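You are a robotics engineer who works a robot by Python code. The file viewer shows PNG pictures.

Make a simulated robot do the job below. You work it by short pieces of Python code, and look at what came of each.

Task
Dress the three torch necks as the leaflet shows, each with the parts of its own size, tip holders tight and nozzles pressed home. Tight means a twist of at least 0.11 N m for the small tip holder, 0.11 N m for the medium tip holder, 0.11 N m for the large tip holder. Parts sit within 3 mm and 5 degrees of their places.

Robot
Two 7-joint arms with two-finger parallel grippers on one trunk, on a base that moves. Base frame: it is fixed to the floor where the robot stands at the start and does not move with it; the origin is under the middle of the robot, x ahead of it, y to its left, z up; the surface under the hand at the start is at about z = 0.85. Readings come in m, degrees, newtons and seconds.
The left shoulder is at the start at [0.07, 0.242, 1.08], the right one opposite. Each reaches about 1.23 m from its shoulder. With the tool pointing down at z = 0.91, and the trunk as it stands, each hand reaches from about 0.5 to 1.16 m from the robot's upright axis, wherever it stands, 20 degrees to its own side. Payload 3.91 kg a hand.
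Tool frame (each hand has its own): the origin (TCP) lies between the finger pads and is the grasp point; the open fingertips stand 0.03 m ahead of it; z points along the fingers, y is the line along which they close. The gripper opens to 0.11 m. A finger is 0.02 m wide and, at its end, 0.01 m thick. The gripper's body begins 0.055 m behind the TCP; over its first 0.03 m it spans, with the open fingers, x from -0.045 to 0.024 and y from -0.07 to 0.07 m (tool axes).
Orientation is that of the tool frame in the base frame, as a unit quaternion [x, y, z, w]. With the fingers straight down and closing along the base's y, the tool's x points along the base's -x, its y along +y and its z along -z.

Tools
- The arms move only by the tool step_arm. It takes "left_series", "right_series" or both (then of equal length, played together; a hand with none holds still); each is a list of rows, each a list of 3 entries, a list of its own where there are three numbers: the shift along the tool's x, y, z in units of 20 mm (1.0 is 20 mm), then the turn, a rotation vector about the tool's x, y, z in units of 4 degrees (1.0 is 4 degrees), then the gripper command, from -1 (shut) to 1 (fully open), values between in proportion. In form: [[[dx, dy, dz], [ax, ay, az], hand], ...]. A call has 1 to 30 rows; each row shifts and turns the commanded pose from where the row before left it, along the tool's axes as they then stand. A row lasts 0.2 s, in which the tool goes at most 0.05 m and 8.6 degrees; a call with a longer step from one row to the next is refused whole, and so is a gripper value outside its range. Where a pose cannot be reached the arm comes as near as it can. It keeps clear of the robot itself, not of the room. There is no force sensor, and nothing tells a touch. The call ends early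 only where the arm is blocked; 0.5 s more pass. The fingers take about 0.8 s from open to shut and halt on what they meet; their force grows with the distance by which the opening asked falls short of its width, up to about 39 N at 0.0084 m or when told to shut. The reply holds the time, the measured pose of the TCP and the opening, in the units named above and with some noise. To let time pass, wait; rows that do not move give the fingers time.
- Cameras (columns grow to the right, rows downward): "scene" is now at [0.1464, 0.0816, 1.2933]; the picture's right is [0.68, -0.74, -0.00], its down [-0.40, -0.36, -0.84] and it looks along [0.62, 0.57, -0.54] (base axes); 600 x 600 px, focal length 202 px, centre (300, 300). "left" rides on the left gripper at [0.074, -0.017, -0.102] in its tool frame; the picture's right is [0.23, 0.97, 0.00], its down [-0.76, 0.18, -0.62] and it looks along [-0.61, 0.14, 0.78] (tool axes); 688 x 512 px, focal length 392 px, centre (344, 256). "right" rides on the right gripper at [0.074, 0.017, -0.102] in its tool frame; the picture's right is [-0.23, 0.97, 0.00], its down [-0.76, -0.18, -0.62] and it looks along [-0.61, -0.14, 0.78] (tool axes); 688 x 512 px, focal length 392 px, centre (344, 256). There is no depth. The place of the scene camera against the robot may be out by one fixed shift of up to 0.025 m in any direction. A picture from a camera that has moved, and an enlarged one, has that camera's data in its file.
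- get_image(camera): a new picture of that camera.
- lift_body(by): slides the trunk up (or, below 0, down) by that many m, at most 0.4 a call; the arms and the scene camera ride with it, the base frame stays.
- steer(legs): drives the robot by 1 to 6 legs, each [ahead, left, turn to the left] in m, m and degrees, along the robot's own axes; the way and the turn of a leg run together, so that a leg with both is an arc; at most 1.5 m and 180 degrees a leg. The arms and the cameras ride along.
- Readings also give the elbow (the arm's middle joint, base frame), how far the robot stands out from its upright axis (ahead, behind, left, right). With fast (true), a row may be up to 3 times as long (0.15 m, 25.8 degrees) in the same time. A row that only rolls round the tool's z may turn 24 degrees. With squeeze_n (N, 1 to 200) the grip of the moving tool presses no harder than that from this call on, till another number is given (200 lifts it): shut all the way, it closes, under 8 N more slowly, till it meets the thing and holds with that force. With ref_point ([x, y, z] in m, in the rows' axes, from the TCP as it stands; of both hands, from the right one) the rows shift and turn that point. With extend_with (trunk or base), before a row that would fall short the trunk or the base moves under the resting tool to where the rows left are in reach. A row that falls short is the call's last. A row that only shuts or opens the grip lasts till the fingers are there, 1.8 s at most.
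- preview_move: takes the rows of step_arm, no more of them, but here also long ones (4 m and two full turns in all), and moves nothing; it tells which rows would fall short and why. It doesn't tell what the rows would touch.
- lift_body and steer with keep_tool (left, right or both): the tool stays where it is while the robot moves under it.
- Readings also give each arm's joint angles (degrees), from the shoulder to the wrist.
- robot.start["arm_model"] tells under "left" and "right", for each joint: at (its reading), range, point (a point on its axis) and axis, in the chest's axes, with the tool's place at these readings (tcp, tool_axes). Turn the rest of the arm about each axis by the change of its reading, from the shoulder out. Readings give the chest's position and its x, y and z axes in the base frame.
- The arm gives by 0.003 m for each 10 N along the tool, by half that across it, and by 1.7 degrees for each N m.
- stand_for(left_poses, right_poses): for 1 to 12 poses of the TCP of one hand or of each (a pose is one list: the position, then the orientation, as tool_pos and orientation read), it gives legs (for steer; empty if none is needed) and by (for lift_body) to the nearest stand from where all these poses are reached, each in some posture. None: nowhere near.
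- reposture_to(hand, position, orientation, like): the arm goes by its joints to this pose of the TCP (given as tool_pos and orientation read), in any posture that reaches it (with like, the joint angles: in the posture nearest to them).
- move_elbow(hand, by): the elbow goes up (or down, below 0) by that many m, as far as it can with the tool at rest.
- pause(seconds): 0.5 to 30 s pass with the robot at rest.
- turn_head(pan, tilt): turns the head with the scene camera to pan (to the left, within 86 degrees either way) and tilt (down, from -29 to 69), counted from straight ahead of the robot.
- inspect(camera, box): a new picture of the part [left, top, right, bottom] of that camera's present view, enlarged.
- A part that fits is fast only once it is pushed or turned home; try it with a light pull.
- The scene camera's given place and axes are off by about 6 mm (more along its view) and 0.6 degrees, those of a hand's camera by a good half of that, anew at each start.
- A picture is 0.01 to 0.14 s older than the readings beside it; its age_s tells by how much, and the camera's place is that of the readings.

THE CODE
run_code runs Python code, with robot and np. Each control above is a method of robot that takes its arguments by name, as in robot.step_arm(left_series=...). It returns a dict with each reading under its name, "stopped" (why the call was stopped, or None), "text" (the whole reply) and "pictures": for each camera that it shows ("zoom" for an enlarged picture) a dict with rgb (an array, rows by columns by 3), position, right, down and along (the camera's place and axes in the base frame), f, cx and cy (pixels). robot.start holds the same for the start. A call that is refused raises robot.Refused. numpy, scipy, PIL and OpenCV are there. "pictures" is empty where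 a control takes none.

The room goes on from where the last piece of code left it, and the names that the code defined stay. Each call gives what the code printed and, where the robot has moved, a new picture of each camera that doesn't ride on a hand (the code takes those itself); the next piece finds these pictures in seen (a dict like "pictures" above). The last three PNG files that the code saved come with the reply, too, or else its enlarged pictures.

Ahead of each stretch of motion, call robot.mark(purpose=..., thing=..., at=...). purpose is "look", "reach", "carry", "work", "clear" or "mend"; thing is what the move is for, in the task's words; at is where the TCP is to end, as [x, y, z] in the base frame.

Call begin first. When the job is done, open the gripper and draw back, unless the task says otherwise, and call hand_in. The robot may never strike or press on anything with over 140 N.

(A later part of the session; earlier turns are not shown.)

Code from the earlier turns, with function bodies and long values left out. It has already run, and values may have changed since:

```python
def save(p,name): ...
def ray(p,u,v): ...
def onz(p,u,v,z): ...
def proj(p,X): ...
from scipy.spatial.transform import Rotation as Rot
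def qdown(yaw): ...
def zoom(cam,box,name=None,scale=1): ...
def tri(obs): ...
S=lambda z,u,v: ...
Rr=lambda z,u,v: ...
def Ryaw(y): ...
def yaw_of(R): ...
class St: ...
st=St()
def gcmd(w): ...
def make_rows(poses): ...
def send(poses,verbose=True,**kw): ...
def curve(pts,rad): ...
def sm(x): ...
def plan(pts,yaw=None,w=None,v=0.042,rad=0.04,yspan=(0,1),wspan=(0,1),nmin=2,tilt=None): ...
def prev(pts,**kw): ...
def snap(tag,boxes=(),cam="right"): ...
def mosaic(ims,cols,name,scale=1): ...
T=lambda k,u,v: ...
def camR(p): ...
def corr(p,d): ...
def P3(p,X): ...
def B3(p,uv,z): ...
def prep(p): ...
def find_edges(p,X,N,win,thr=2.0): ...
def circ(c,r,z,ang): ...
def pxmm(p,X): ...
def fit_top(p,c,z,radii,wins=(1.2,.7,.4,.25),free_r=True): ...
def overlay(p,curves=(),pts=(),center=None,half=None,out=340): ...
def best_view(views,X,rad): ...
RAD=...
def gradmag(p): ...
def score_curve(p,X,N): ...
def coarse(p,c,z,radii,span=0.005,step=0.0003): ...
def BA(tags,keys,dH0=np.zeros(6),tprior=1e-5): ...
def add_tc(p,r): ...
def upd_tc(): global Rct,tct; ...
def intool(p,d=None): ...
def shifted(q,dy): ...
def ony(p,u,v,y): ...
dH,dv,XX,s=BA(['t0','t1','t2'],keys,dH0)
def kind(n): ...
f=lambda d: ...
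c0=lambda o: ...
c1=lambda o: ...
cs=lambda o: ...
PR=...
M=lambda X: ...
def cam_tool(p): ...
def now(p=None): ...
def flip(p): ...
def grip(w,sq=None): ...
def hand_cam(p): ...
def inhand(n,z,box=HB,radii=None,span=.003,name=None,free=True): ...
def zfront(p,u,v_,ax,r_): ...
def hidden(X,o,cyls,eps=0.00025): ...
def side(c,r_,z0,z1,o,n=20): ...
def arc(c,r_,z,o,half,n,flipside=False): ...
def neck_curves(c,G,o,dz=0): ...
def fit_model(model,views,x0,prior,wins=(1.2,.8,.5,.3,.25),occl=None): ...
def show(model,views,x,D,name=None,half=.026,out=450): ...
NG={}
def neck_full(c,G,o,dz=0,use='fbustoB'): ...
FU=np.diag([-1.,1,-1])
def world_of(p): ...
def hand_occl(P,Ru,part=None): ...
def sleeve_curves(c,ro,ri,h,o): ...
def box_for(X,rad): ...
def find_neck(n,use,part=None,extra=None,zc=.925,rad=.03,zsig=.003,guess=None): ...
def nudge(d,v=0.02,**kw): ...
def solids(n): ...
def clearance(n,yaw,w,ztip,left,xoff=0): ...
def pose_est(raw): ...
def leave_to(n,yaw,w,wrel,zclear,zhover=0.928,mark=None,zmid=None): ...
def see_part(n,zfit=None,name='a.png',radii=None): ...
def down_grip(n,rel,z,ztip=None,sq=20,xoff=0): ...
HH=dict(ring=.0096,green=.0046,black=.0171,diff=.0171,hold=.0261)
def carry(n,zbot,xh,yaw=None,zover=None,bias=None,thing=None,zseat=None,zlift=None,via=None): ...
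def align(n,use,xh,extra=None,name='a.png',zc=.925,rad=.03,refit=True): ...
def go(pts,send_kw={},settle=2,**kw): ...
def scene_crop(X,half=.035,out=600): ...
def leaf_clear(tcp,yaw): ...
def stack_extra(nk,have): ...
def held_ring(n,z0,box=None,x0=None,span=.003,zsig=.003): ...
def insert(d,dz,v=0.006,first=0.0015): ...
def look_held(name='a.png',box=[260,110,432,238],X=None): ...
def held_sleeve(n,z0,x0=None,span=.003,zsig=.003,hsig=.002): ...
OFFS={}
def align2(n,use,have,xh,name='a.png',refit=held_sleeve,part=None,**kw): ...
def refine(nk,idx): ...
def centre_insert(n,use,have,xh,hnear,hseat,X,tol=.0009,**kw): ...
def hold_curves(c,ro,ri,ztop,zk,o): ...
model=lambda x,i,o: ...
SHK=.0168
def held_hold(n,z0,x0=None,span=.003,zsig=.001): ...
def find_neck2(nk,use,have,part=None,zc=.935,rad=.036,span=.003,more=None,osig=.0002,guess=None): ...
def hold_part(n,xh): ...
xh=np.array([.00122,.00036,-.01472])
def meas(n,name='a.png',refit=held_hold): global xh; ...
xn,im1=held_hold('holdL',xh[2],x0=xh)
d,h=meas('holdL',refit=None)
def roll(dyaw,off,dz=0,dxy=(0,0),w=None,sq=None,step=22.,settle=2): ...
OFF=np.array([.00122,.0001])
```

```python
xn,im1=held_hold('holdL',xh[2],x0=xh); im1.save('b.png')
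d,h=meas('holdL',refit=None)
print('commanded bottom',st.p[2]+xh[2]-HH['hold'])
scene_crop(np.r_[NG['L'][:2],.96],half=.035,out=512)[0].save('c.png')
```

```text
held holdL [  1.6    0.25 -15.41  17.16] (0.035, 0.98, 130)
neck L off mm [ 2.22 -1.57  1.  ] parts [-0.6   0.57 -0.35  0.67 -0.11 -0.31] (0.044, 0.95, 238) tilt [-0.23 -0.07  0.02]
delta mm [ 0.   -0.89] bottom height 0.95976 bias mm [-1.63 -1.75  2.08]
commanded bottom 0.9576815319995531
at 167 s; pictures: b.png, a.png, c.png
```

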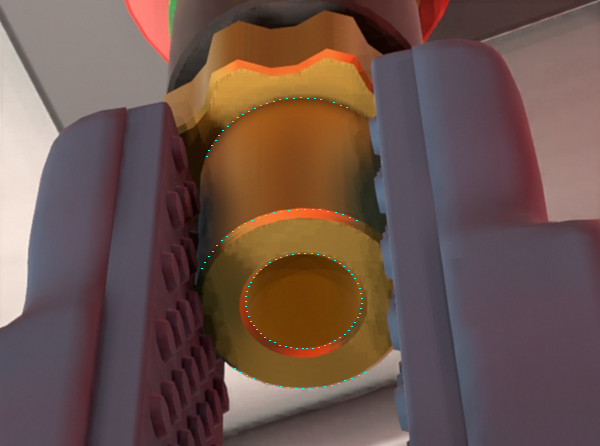

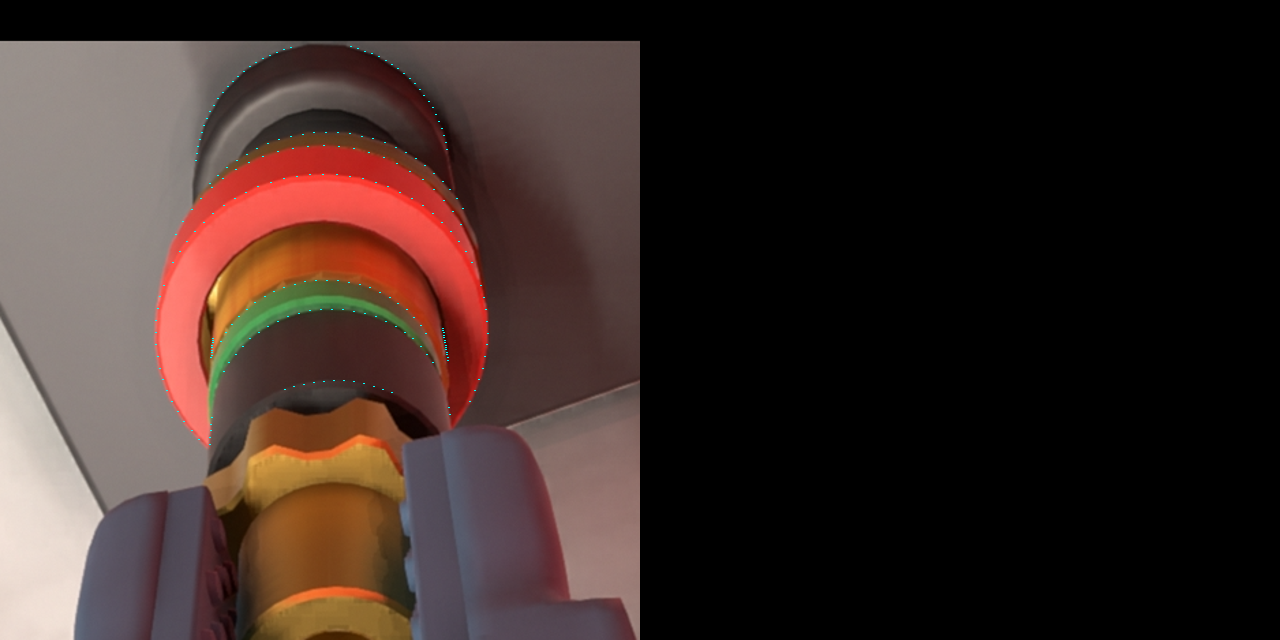

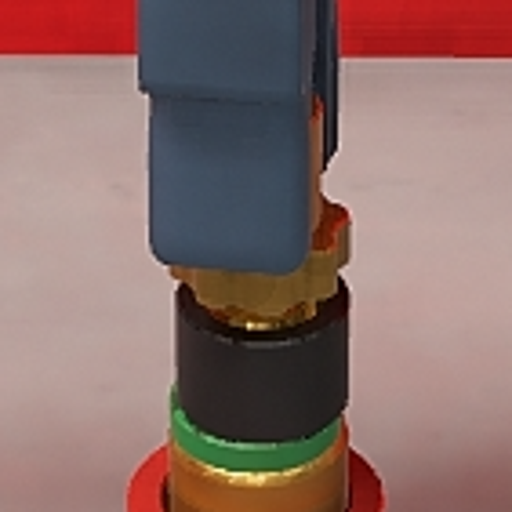

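```python
OFF=np.array([.00155,.0001])
r=roll(-155,OFF,dz=+.0008,dxy=(.0002,-.0002))
xn,im1=held_hold('holdL',xh[2],x0=xh)
d,h=meas('holdL',refit=None)
print('commanded bottom',st.p[2]+xh[2]-HH['hold'])
mosaic([im1,scene_crop(np.r_[NG['L'][:2],.96],half=.035,out=512)[0]],2,'b.png')
```

```text
t 169.7 cmd [0.552  0.7411 0.9991] err mm [-2.61 -2.89  1.6 ] rot err [ 0.    0.   -0.09] w 0.0151 j [112.9, 30.9, -103.5, 113.4, -72.9, 81.1, 152.9] elb [0.4854, 0.2419, 1.2602] stopped None
held holdL [  1.68   0.21 -15.53  17.11] (0.049, 1.0, 131)
neck L off mm [-2.01  0.97 -0.16] parts [-0.55  0.22 -0.11  0.36 -0.02 -0.67] (0.035, 0.94, 258) tilt [ 0.11  0.01 -0.16]
delta mm [-0.26  0.91] bottom height 0.95959 bias mm [-1.16 -2.86  1.11]
commanded bottom 0.9584815319995531
at 170 s; pictures: scene, a.png, b.png
```

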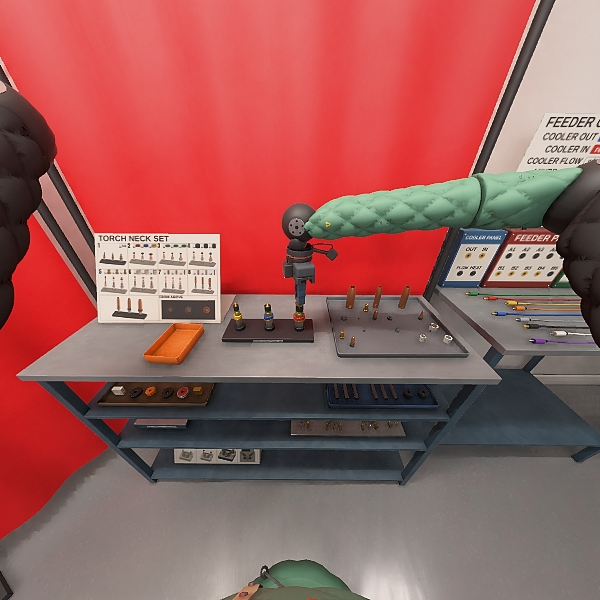

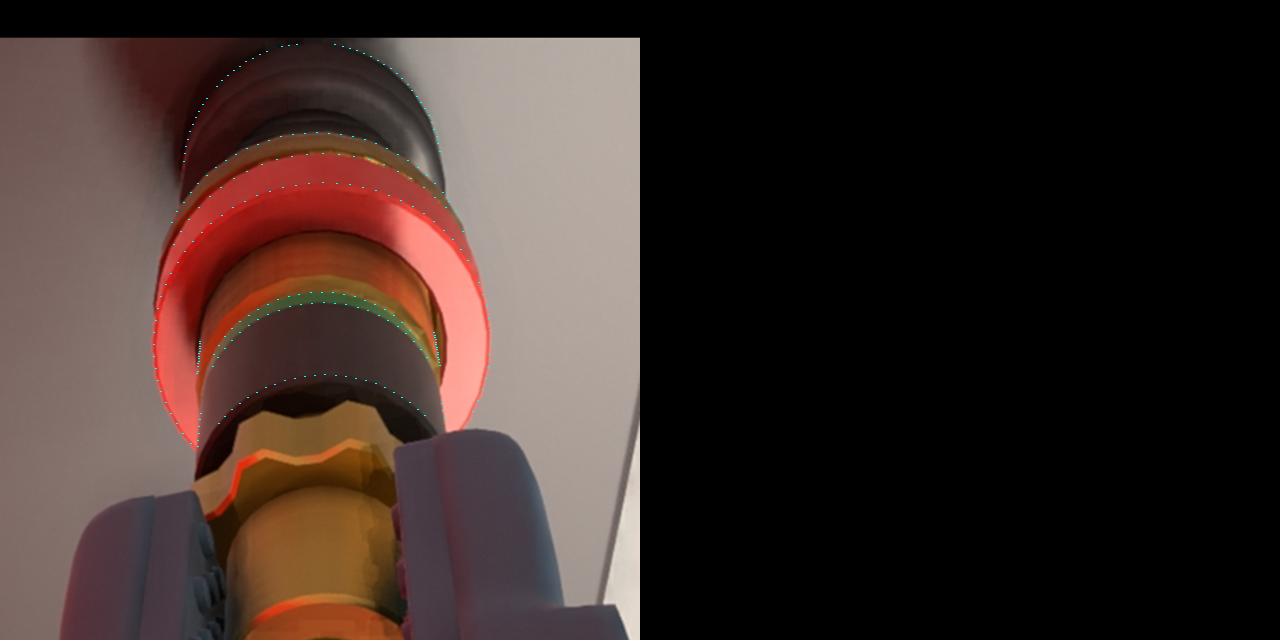

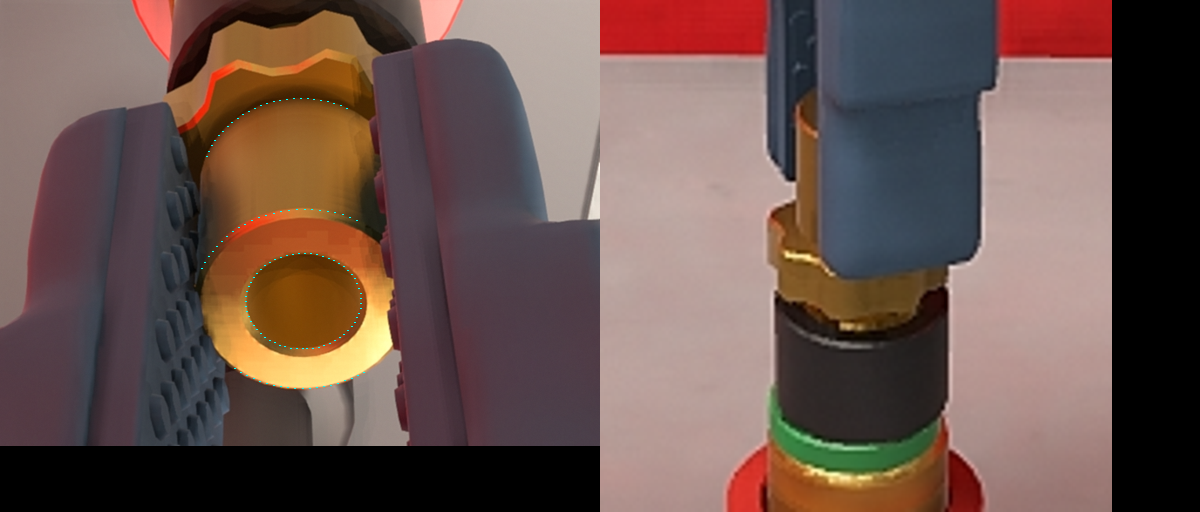

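```python
def send_rows_open_roll(w,dyaw,dxy,dz,step=23.):
    # open, lifting a little, then wind back
    p1=st.p+[0,0,dz*.7]; send([(p1,st.R.copy(),w)],verbose=False,squeeze_n=200)
    return roll(dyaw,np.zeros(2),dz=dz*.3,dxy=dxy,step=step)
AX={'L':np.array([.5511,.7426])}
r=send_rows_open_roll(.028,315,AX['L']-st.p[:2],.0015)
def free_hold(n,name='a.png',ztop=None):
    nk=n[-1]; ro,ri=RAD[n]; zt=ztop or st.zt
    x,P,Ru,im=find_neck2(nk,'boB',['ring','green','black'],zc=.945,rad=.042,osig=.00004,more=lambda x,o:([],[(x[0],x[1],PR[n]+.0003,zt-.026+x[2],zt-.0168+x[2]),(x[0],x[1],ro,zt-.0168+x[2],zt+x[2])]))
    raw=zoom("right",box_for(np.r_[NG[nk][:2],zt-.008],.016)); p=corr(raw,dH); occ=hand_occl(P,Ru)
    c=coarse(p,x[:2],zt+x[2],RAD[n],span=.003,step=.0002)
    model=lambda y,i,o: hold_curves(y,ro,ri,y[2],y[2]-y[3],o)
    y,D,q=fit_model(model,[p],np.r_[c,zt+x[2],SHK],np.array([.01,.01,.003,.001]),wins=(.5,.35,.25,.2),occl=occ)
    o=np.array(p['position']); dr=y[:3]-o; t=((x[:2]-o[:2])@dr[:2])/(dr[:2]@dr[:2]); zax=(o+t*dr)[2]-x[2]
    dl=Ru.T@np.r_[y[:2]-x[:2],0]; ax=Ru.T@(np.r_[x[:2],zt]-P); true=P-(x-np.r_[NG[nk][:2],0])
    print('holder top by size %.5f  by axis %.5f'%(y[2]-x[2],zax),'holder-neck (hand axes) mm',(dl[:2]*1000).round(2),'shank',round(y[3]*1000,2),q,'| neck axis in hand',(ax[:2]*1000).round(2),'bias',((true-st.p)*1000).round(2))
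    mosaic([im,overlay(p,[model(y,0,o)[0][D[0][2]]],out=640)],2,name); return y[2]-x[2],zax,x,P,Ru
st.zt=.9595+.0259-.0005
res=free_hold('holdL')
```

```text
t 174.2 cmd [0.5511 0.7426 1.0006] err mm [-2.5 -1.1  0.4] rot err [-0.16  0.03  0.05] w 0.0281 j [96.2, 31.5, -83.6, 113.2, -81.7, 96.7, -158.6] elb [0.516, 0.2415, 1.1336] stopped None
neck L off mm [-1.23 -0.02  0.01] parts [-0.69  0.27 -0.27  0.4  -0.15 -0.61] (0.037, 0.94, 275) tilt [-0.19  0.16  0.02]
holder top by size 0.98483  by axis 0.98387 holder-neck (hand axes) mm [-0.61  0.12] shank 16.91 (0.025, 1.0, 214) | neck axis in hand [-0.98 -0.42] bias [-1.38 -1.31 -0.13]
at 174 s; pictures: scene, a.png
```

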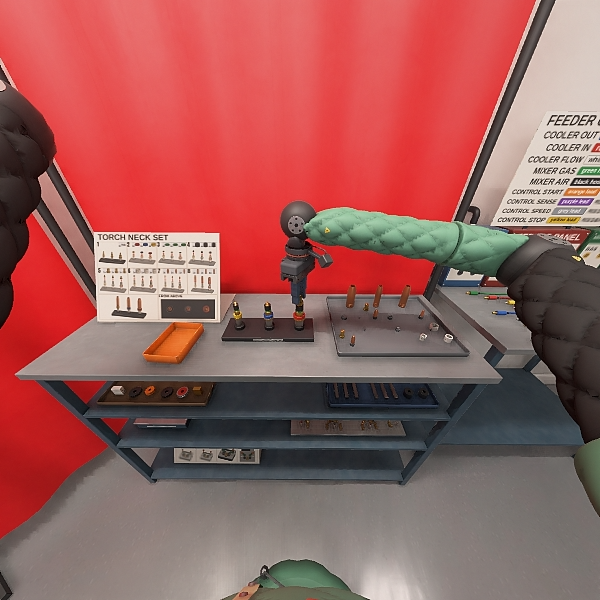

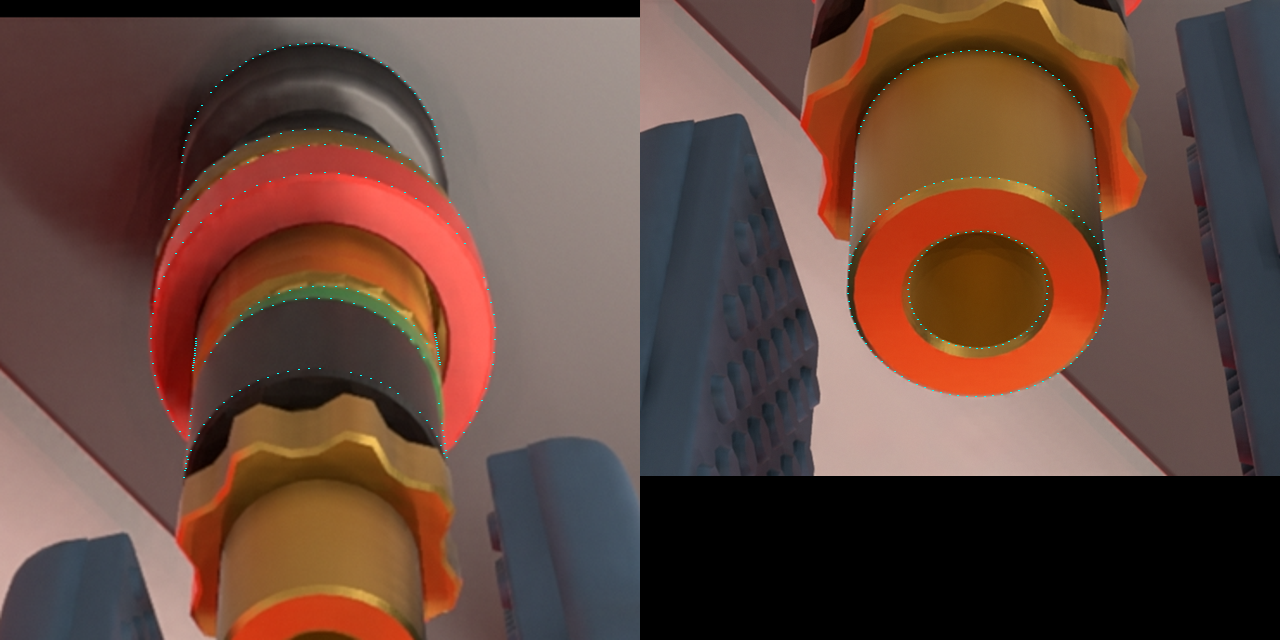

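```python
AX['L']=np.array([.5509,.7421])
CB=[295,140,410,226]
def stroke(n,ztcp,sq,feed,dyaw=-315):
    send([(np.r_[AX[n[-1]],ztcp],st.R.copy(),st.w)],verbose=False); grip(0.0,sq)
    a=zoom("right",CB)['rgb']; roll(dyaw,np.zeros(2),dz=-feed,step=23.); b=zoom("right",CB)['rgb']
    mosaic([a,b,scene_crop(np.r_[NG[n[-1]][:2],.96],half=.03,out=512)[0]],3,'b.png',.8)
stroke('holdL',.9995,18,.0012)
```

```text
t 175.8 cmd [0.5509 0.7421 0.9995] err mm [-1.2 -3.   1.6] rot err [ 0.    0.   -0.04] w 0.0155 j [96.1, 31.7, -83.6, 113.4, -81.9, 96.6, -158.5] elb [0.5177, 0.2394, 1.1331] stopped None
t 179.5 cmd [0.5509 0.7421 0.9983] err mm [-2.3 -3.4  0.3] rot err [ 0.    0.   -0.25] w 0.0154 j [112.7, 30.9, -103.1, 113.5, -73.1, 81.4, 153.4] elb [0.4856, 0.2392, 1.2583] stopped None
at 180 s; pictures: scene, b.png
```

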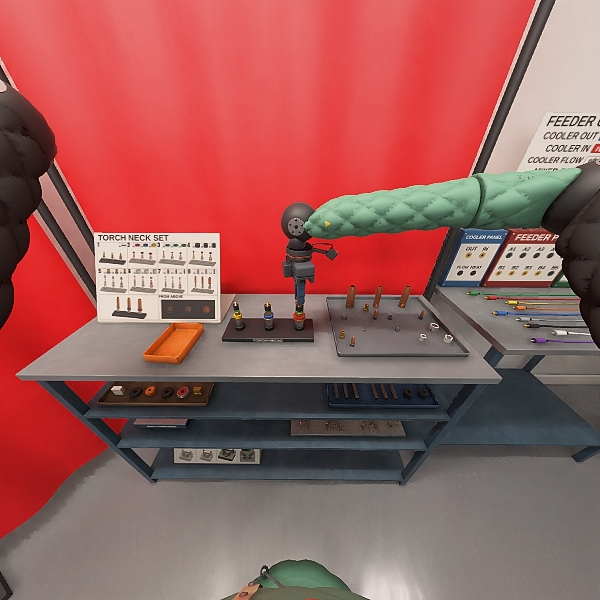

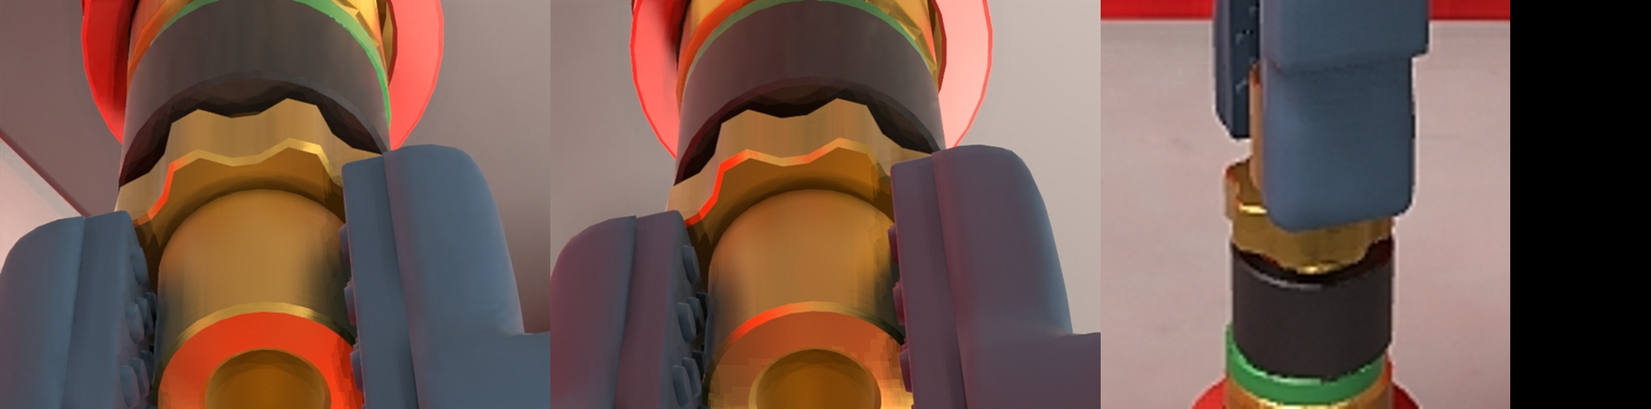

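```python
def unwind(w=.028,dyaw=315,dz=.0005):
    grip_=send([(st.p+[0,0,dz],st.R.copy(),w)],verbose=False,squeeze_n=200)
    return roll(dyaw,np.zeros(2),step=23.)
r=unwind(dyaw=320); st.zt=.9835
res=free_hold('holdL')
```

```text
t 184.0 cmd [0.5509 0.7421 0.9988] err mm [-2.2 -3.2  0.1] rot err [0.09 0.07 0.21] w 0.0282 j [95.5, 31.7, -83.2, 113.4, -82.1, 96.8, -163.7] elb [0.518, 0.2406, 1.1303] stopped None
neck L off mm [-0.68  0.67 -0.52] parts [-0.71  0.24 -0.29  0.38 -0.15 -0.68] (0.045, 0.93, 276) tilt [0.09 0.21 0.12]
holder top by size 0.98405  by axis 0.98270 holder-neck (hand axes) mm [-0.9   0.13] shank 16.82 (0.024, 1.0, 214) | neck axis in hand [ 0.63 -0.19] bias [-1.44 -2.51  0.31]
at 184 s; pictures: scene, a.png
```

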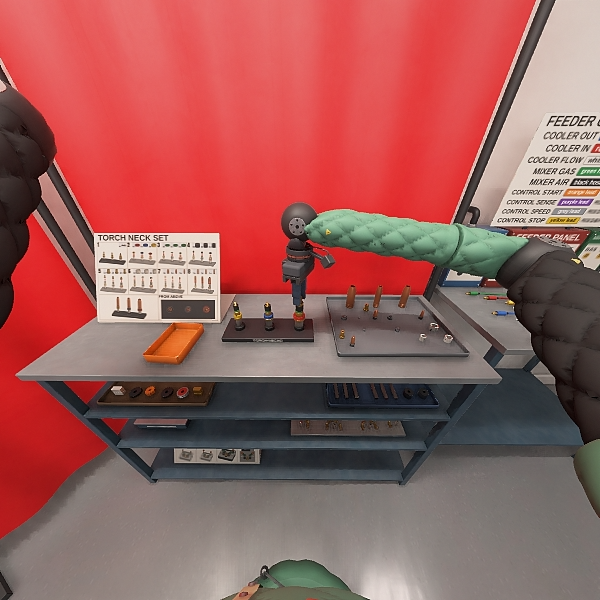

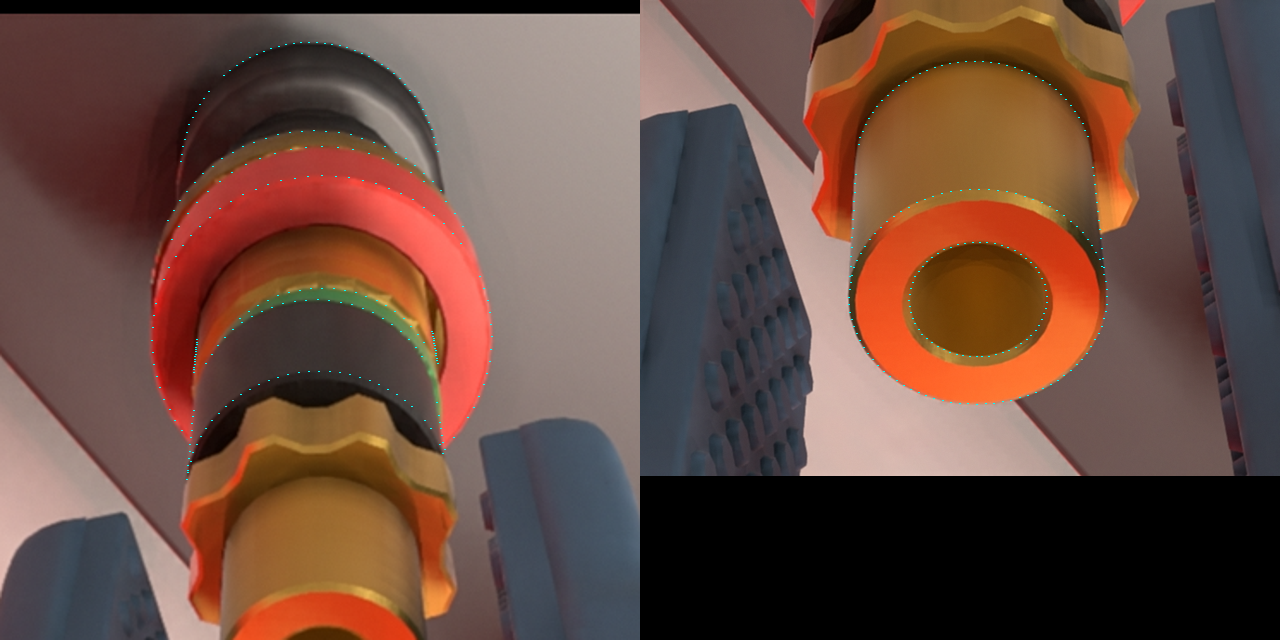

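```python
stroke('holdL',.9984,18,.0012,dyaw=-330)
```

```text
t 185.5 cmd [0.5509 0.7421 0.9984] err mm [-1.3 -2.1  0.4] rot err [-0.2  -0.3  -0.11] w 0.0151 j [95.6, 31.6, -83.4, 113.6, -82.5, 96.9, -163.3] elb [0.5164, 0.24, 1.131] stopped None
t 189.4 cmd [0.5509 0.7421 0.9972] err mm [-1.4 -2.6 -0.6] rot err [-0.07 -0.09 -0.46] w 0.015 j [113.1, 30.7, -103.7, 113.5, -72.9, 80.9, 163.4] elb [0.4885, 0.2439, 1.2615] stopped None
at 189 s; pictures: scene, b.png
```

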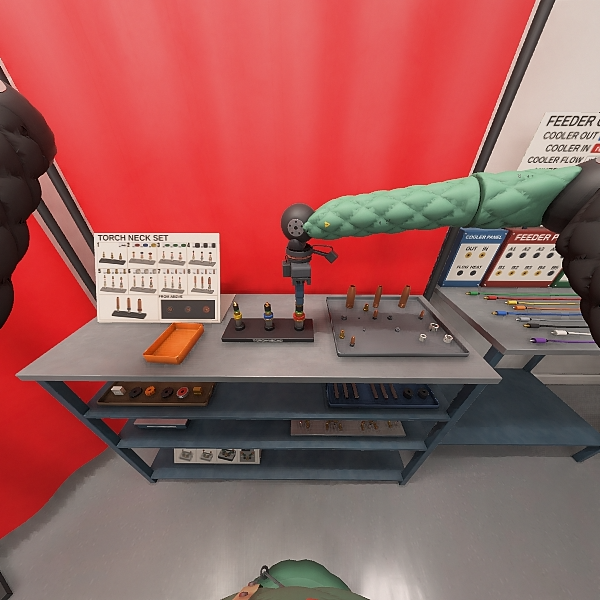

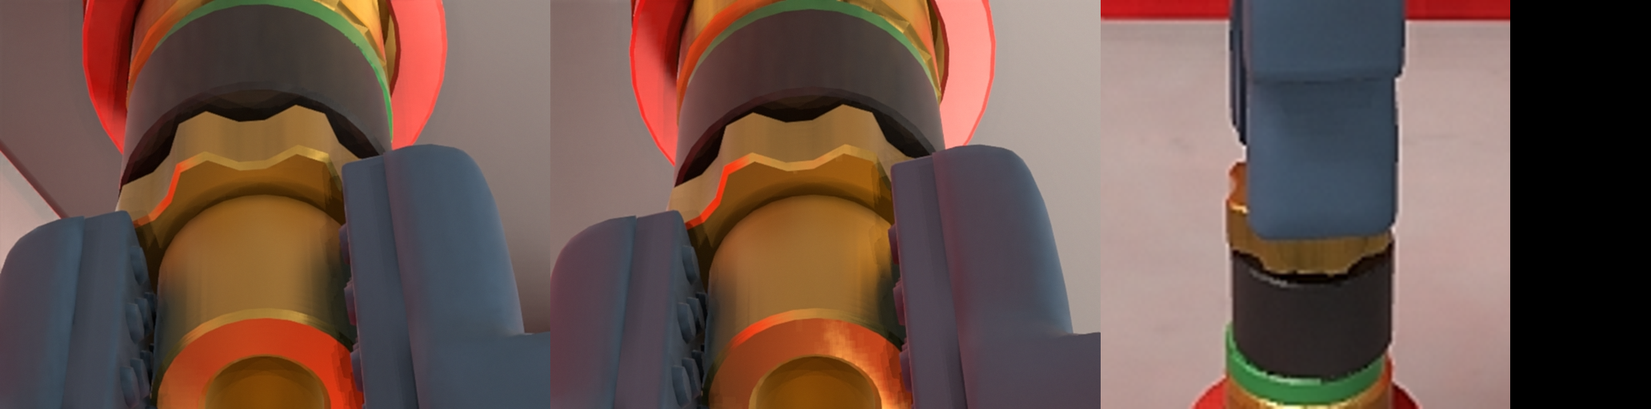

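```python
r=unwind(dyaw=330); st.zt=.9825
res=free_hold('holdL')
scene_crop(np.r_[NG['L'][:2],.96],half=.03,out=512)[0].save('b.png')
```

```text
t 194.2 cmd [0.5509 0.7421 0.9977] err mm [-2.3 -0.7 -0.3] rot err [-0.04 -0.32  0.14] w 0.0278 j [95.5, 31.6, -83.4, 113.6, -82.6, 96.7, -163.5] elb [0.517, 0.2406, 1.1287] stopped None
neck L off mm [-0.69 -0.12  0.56] parts [-0.68  0.25 -0.24  0.38 -0.1  -0.68] (0.043, 0.93, 270) tilt [ 0.11 -0.15  0.03]
holder top by size 0.98299  by axis 0.98166 holder-neck (hand axes) mm [-0.9   0.07] shank 16.84 (0.026, 0.99, 214) | neck axis in hand [-0.26 -0.27] bias [-1.39 -1.63 -0.33]
at 194 s; pictures: scene, a.png, b.png
```

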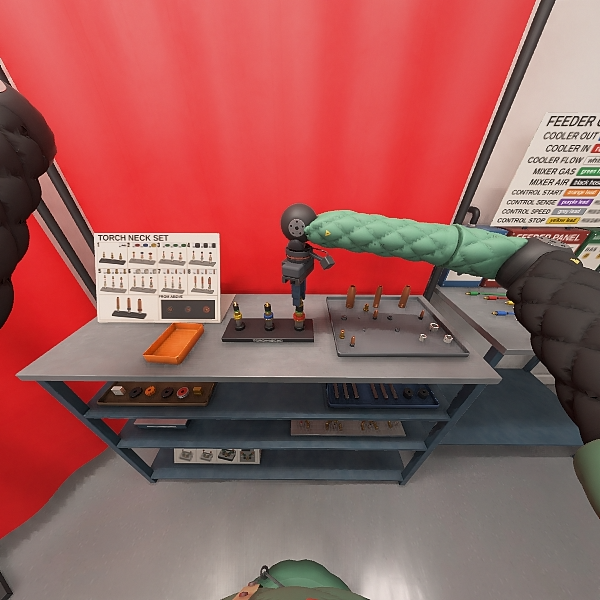

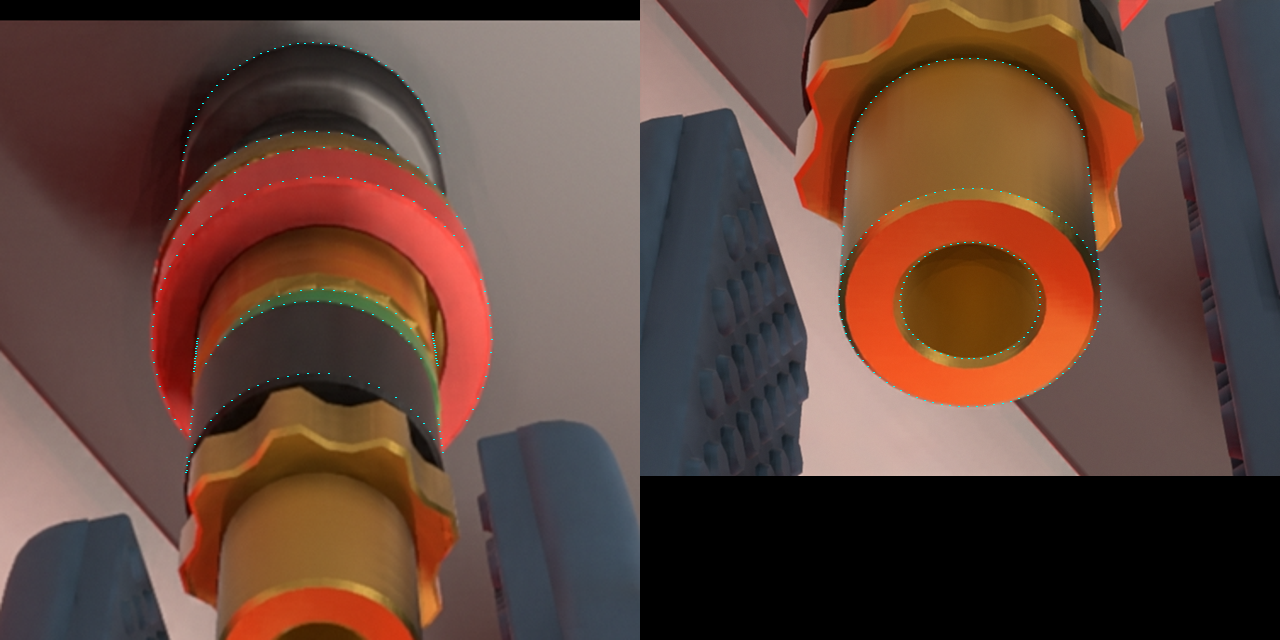

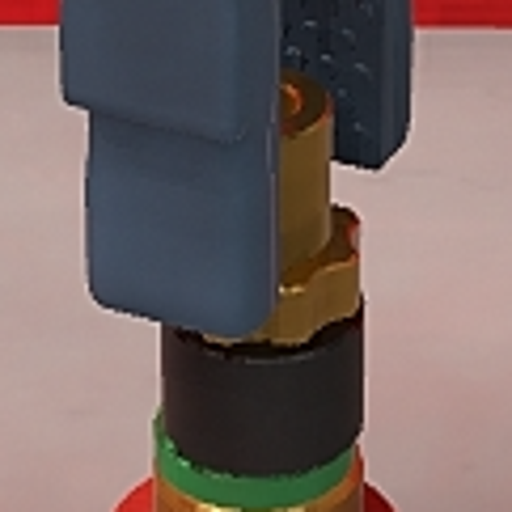

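```python
stroke('holdL',.9975,18,.0011,dyaw=-330)
```

```text
t 195.9 cmd [0.5509 0.7421 0.9975] err mm [-1.2 -0.7  0.4] rot err [-0.18 -0.14 -0.11] w 0.0159 j [95.5, 31.6, -83.4, 113.4, -82.5, 96.8, -163.4] elb [0.5194, 0.2413, 1.1286] stopped None
t 199.9 cmd [0.5509 0.7421 0.9964] err mm [-1.4 -1.   0.1] rot err [ 0.09 -0.07 -0.3 ] w 0.0158 j [112.3, 30.8, -103.2, 113.5, -73.5, 81.1, 163.5] elb [0.4899, 0.2413, 1.2551] stopped None
at 200 s; pictures: scene, b.png
```

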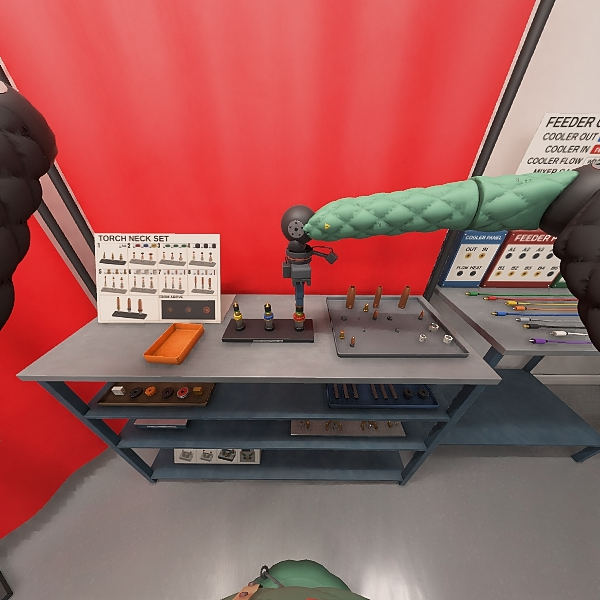

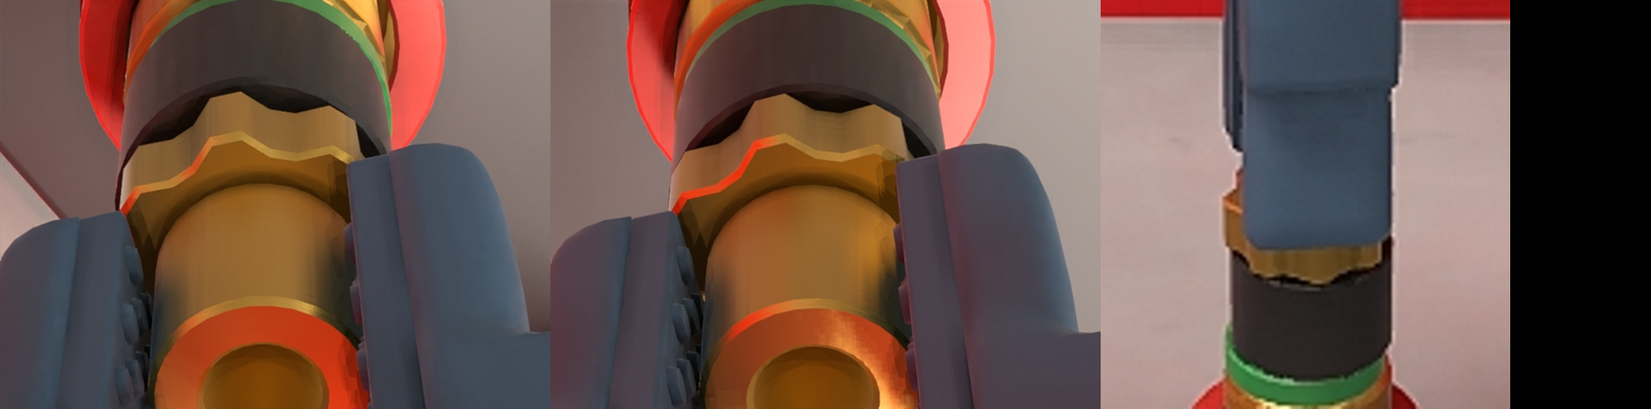

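```python
r=unwind(dyaw=330); st.zt=.9815
res=free_hold('holdL')
scene_crop(np.r_[NG['L'][:2],.96],half=.03,out=512)[0].save('b.png')
```

```text
t 204.5 cmd [0.5509 0.7421 0.9969] err mm [-1.8 -1.   0. ] rot err [-0.09 -0.07  0.14] w 0.0278 j [95.2, 31.6, -83.1, 113.6, -82.7, 96.9, -163.6] elb [0.5152, 0.2391, 1.1304] stopped None
neck L off mm [-0.22  1.04 -0.25] parts [-0.73  0.22 -0.36  0.38 -0.21 -0.66] (0.055, 0.92, 265) tilt [ 0.06 -0.26  0.16]
holder top by size 0.98243  by axis 0.98048 holder-neck (hand axes) mm [-1.26  0.43] shank 16.75 (0.025, 1.0, 214) | neck axis in hand [ 0.4  -0.52] bias [-1.82 -2.2  -0.31]
at 205 s; pictures: scene, a.png, b.png
```

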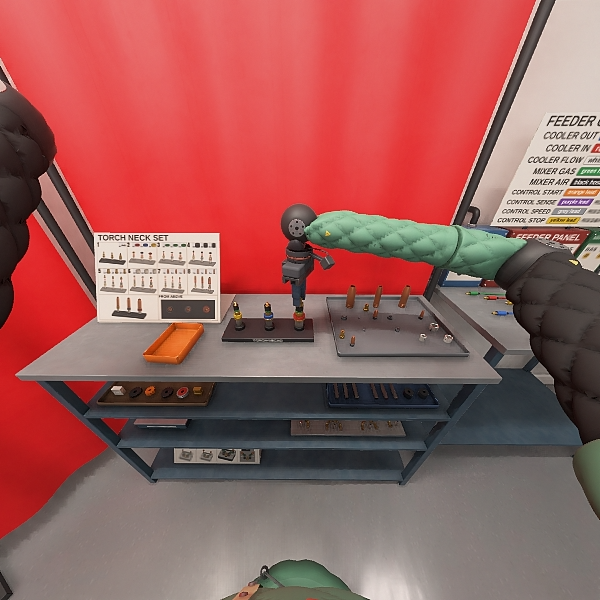

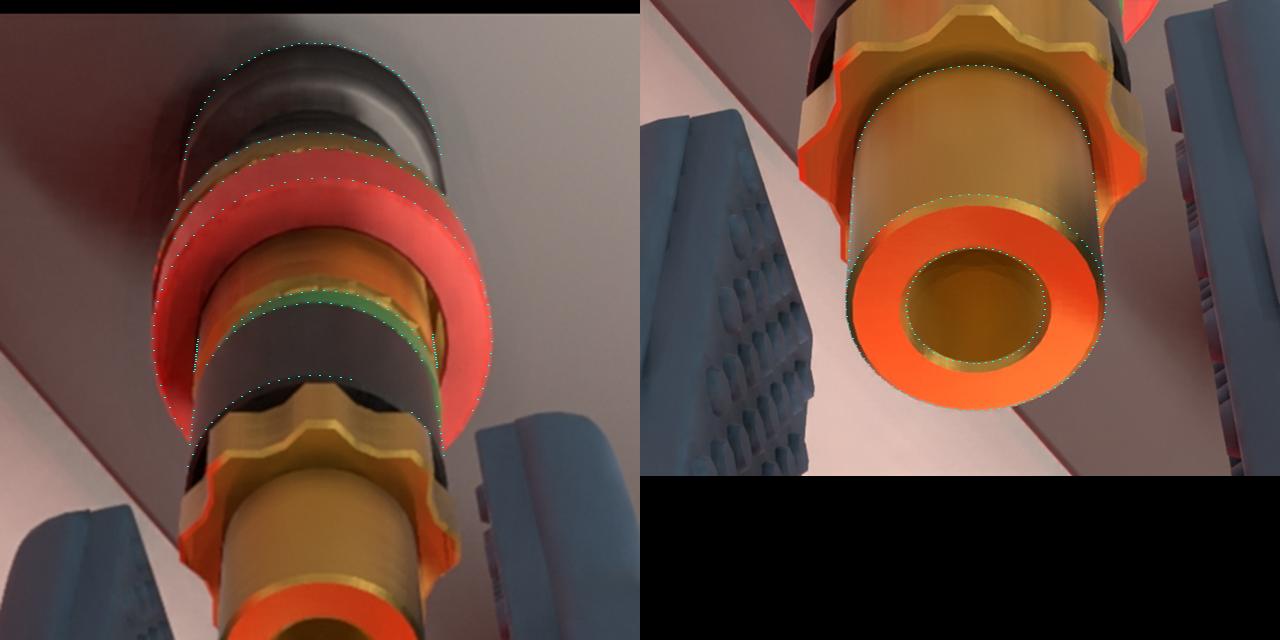

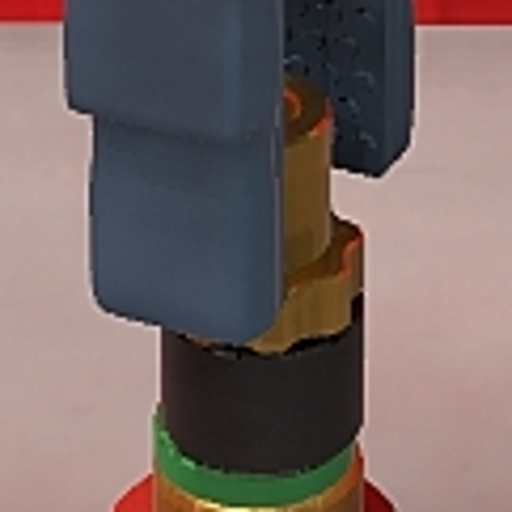

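```python
send([(np.r_[AX['L'],.9963],st.R.copy(),st.w)],verbose=False); grip(0.0,18)
ims=[zoom("right",CB)['rgb']]
roll(-70,np.zeros(2),dz=-.0002,step=15.); ims.append(zoom("right",CB)['rgb'])
mosaic(ims,3,'b.png',.8)
```

```text
t 206.2 cmd [0.5509 0.7421 0.9963] err mm [-0.5 -1.9 -0.7] rot err [-0.18 -0.14  0.14] w 0.0159 j [95.2, 31.6, -83.1, 113.6, -82.7, 97.0, -163.5] elb [0.5182, 0.2383, 1.1273] stopped None
t 208.1 cmd [0.5509 0.7421 0.9961] err mm [-0.5 -1.9 -0.7] rot err [ 0.    0.   -0.07] w 0.0158 j [97.6, 31.8, -86.0, 113.5, -81.3, 94.6, -93.7] elb [0.5145, 0.2394, 1.1428] stopped None
at 208 s; pictures: scene, b.png
```

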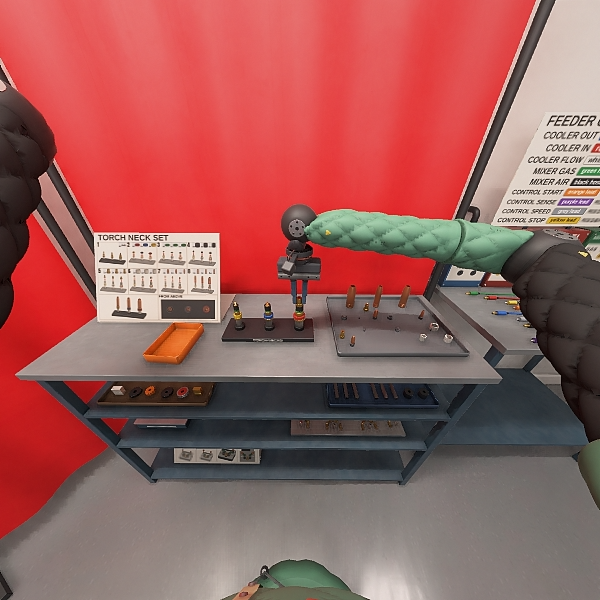

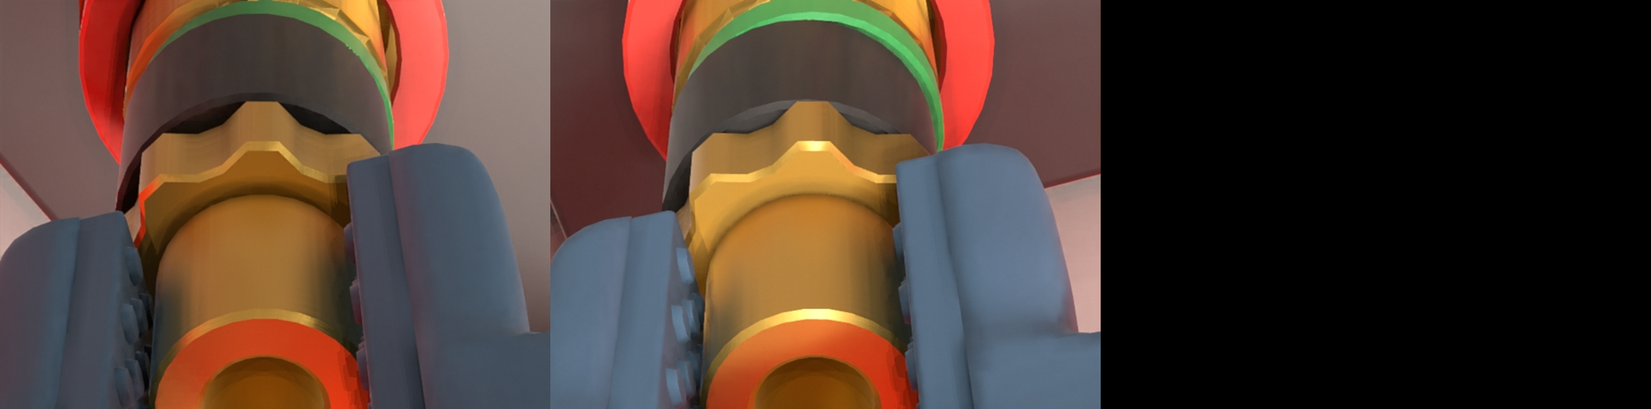

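```python
def lobe_phase(n,zt_hand,name=None):
    import io,contextlib
    with contextlib.redirect_stdout(io.StringIO()): c,_=held_hold(n,zt_hand,span=.003,zsig=.002)
    p=hand_cam(zoom("right",CB)); o=np.array(p['position']); occ=hand_occl(np.zeros(3),np.eye(3)); R0=PR[n]*1.012
    a0=np.arctan2(o[1]-c[1],o[0]-c[0]); th=a0+np.radians(np.linspace(-55,55,110)); best=[]
    def outline(ph,dr,z):
        def rr(t):
            u=np.abs((np.degrees(t-a0)-ph+22.5)%45-22.5); return R0-dr*np.clip((u-4.5)/11,0,1)
        X=np.c_[c[0]+rr(th)*np.cos(th),c[1]+rr(th)*np.sin(th),np.full(len(th),z)]; N=np.gradient(X,axis=0); return X,N/np.linalg.norm(N,axis=1)[:,None]
    m=~occ(outline(0,.0007,c[2]-SHK-.0005)[0],o,0)
    for ph in np.arange(0,45,.75):
        for dz in(-.0006,-.0003,0,.0003,.0006):
            A=[outline(ph,.0015,c[2]-SHK-.0005+dz),outline(ph,.0015,c[2]-SHK-.0085+dz)]
            best.append((score_curve(p,np.vstack([a[m] for a,b in A]),np.vstack([b[m] for a,b in A])),ph,dz))
    sc,ph,dz=max(best)
    im=overlay(p,[outline(ph,.0015,c[2]-SHK-.0005+dz)[0][m],outline(ph,.0015,c[2]-SHK-.0085+dz)[0][m]],out=550)
    return ph,im,c
def wrap45(a): return (a+22.5)%45-22.5
def yaw_err():
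    P,R=now(); return round(np.degrees(Rot.from_matrix(R@st.R.T).as_rotvec()[2]),2)
ph0,im,c=lobe_phase('holdL',-.0155); print(ph0,c,yaw_err()); ims=[im]
for k in range(3):
    roll(-80,np.zeros(2),dz=-.0002,step=16.)
    ph,im,c=lobe_phase('holdL',c[2]); ims.append(im); print(st.yaw,ph,'slip',wrap45(ph-ph0),c,yaw_err())
    if abs(wrap45(ph-ph0))>2.5: break
mosaic(ims,2,'b.png')
```

```text
40.5 [-0.0003  0.0003 -0.0139] -0.02
t 210.0 cmd [0.5509 0.7421 0.9959] err mm [-0.5 -1.9 -0.8] rot err [0.   0.   0.11] w 0.0158 j [100.8, 32.0, -90.2, 113.6, -79.8, 91.2, -14.3] elb [0.5111, 0.2369, 1.1698] stopped None
-75 0.0 slip 4.5 [-0.0004  0.0003 -0.0138] 0.02
at 210 s; pictures: scene, b.png
```

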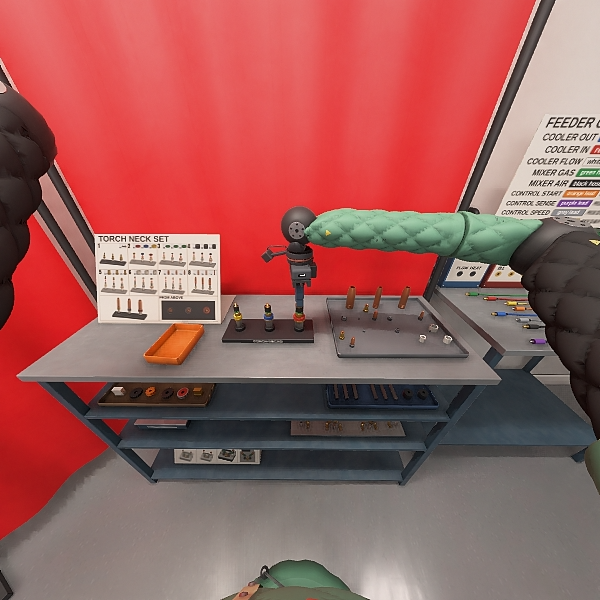

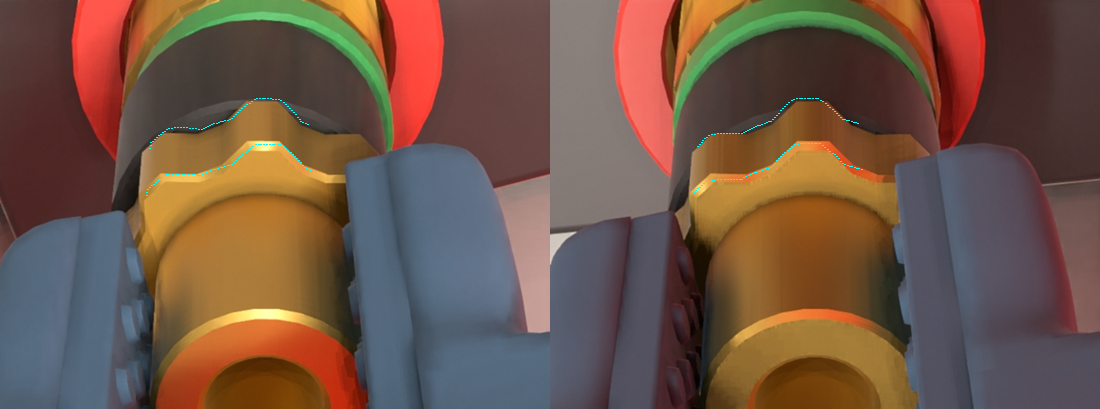

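```python
def lobe_model(c,o,ph,R0,dr,t1,t2,z1,z2):
    a0=np.arctan2(o[1]-c[1],o[0]-c[0]); Xs=[];Ns=[]
    for k in(-1,0,1):
        cen=ph+45*k; vs=[(cen-22.5,R0-dr*1.07),(cen-t2,R0-dr),(cen-t1,R0),(cen+t1,R0),(cen+t2,R0-dr),(cen+22.5,R0-dr*1.07)]
        P_=np.array([[c[0]+r_*np.cos(a0+np.radians(a)),c[1]+r_*np.sin(a0+np.radians(a))] for a,r_ in vs])
        for i in range(5):
            t=np.linspace(.15,.85,5)[:,None]; Q=P_[i]*(1-t)+P_[i+1]*t; d_=P_[i+1]-P_[i]; d_/=np.linalg.norm(d_)
            for z in(z1,z2): Xs.append(np.c_[Q,np.full(5,z)]); Ns.append(np.tile(np.r_[d_,0],(5,1)))
    X=np.vstack(Xs); N=np.vstack(Ns); ang=np.degrees(np.arctan2(X[:,1]-c[1],X[:,0]-c[0])-a0); ang=(ang+180)%360-180
    return X,N,np.abs(ang)<48
LOBE={}
def lobe_phase(n,zt_hand,learn=False):
    import io,contextlib
    with contextlib.redirect_stdout(io.StringIO()): c,_=held_hold(n,zt_hand,span=.003,zsig=.002)
    p=hand_cam(zoom("right",CB)); o=np.array(p['position']); R0,dr,t1,t2,d1,d2=LOBE.get(n,(PR[n]*1.01,.0015,4.,15.,.0005,.0085))
    zk=c[2]-SHK; best=[]
    for ph in np.arange(-22.5,22.5,.75):
        for dz in(-.0004,-.0002,0,.0002,.0004):
            X,N,m=lobe_model(c,o,ph,R0,dr,t1,t2,zk-d1+dz,zk-d2+dz); best.append((score_curve(p,X[m],N[m]),ph,dz))
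    sc,ph,dz=max(best)
    _,_,m=lobe_model(c,o,ph,R0,dr,t1,t2,zk,zk)
    def model(x,i,o):
        X,N,_=lobe_model(c,o,x[0]*1000,x[1],x[2],x[3]*1000,x[4]*1000,zk-x[5],zk-x[6]); return X[m],N[m],[]
    e=1 if learn else .02
    x,D,q=fit_model(model,[p],np.r_[ph/1000,R0,dr,t1/1000,t2/1000,d1-dz,d2-dz],np.r_[.01,.0003*e,.0003*e,.002*e,.002*e,.0005,.0005],wins=(.4,.3,.2,.15))
    if learn: LOBE[n]=(x[1],x[2],x[3]*1000,x[4]*1000,x[5],x[6]); print('lobe',x*1000,q)
    return x[0]*1000,overlay(p,[model(x,0,o)[0]],out=550),c
ph0,im,c=lobe_phase('holdL',-.014,learn=True); ph0,im,c=lobe_phase('holdL',-.014); print(ph0); ims=[im]
for k in range(2):
    roll(-85,np.zeros(2),dz=-.0002,step=17.)
    ph,im,c=lobe_phase('holdL',c[2]); ims.append(im); print(st.yaw,ph,'slip',wrap45(ph-ph0),c,yaw_err())
    if abs(wrap45(ph-ph0))>2.5: break
mosaic(ims,3,'b.png')
```

```text
lobe [-2.2741 12.2052  1.5406  5.4975 16.5195 -0.0886  8.4322] (0.032, 1.0, 102)
-2.288196447557202
t 211.9 cmd [0.5509 0.7421 0.9957] err mm [-0.9 -2.   0. ] rot err [-0.23 -0.04  0.04] w 0.0157 j [105.5, 31.7, -95.2, 113.5, -77.3, 87.7, 70.0] elb [0.5029, 0.2383, 1.2032] stopped None
-160 18.778656790867203 slip 21.0668532384244 [-0.0009  0.0003 -0.0143] -0.06
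at 212 s; pictures: scene, b.png
```

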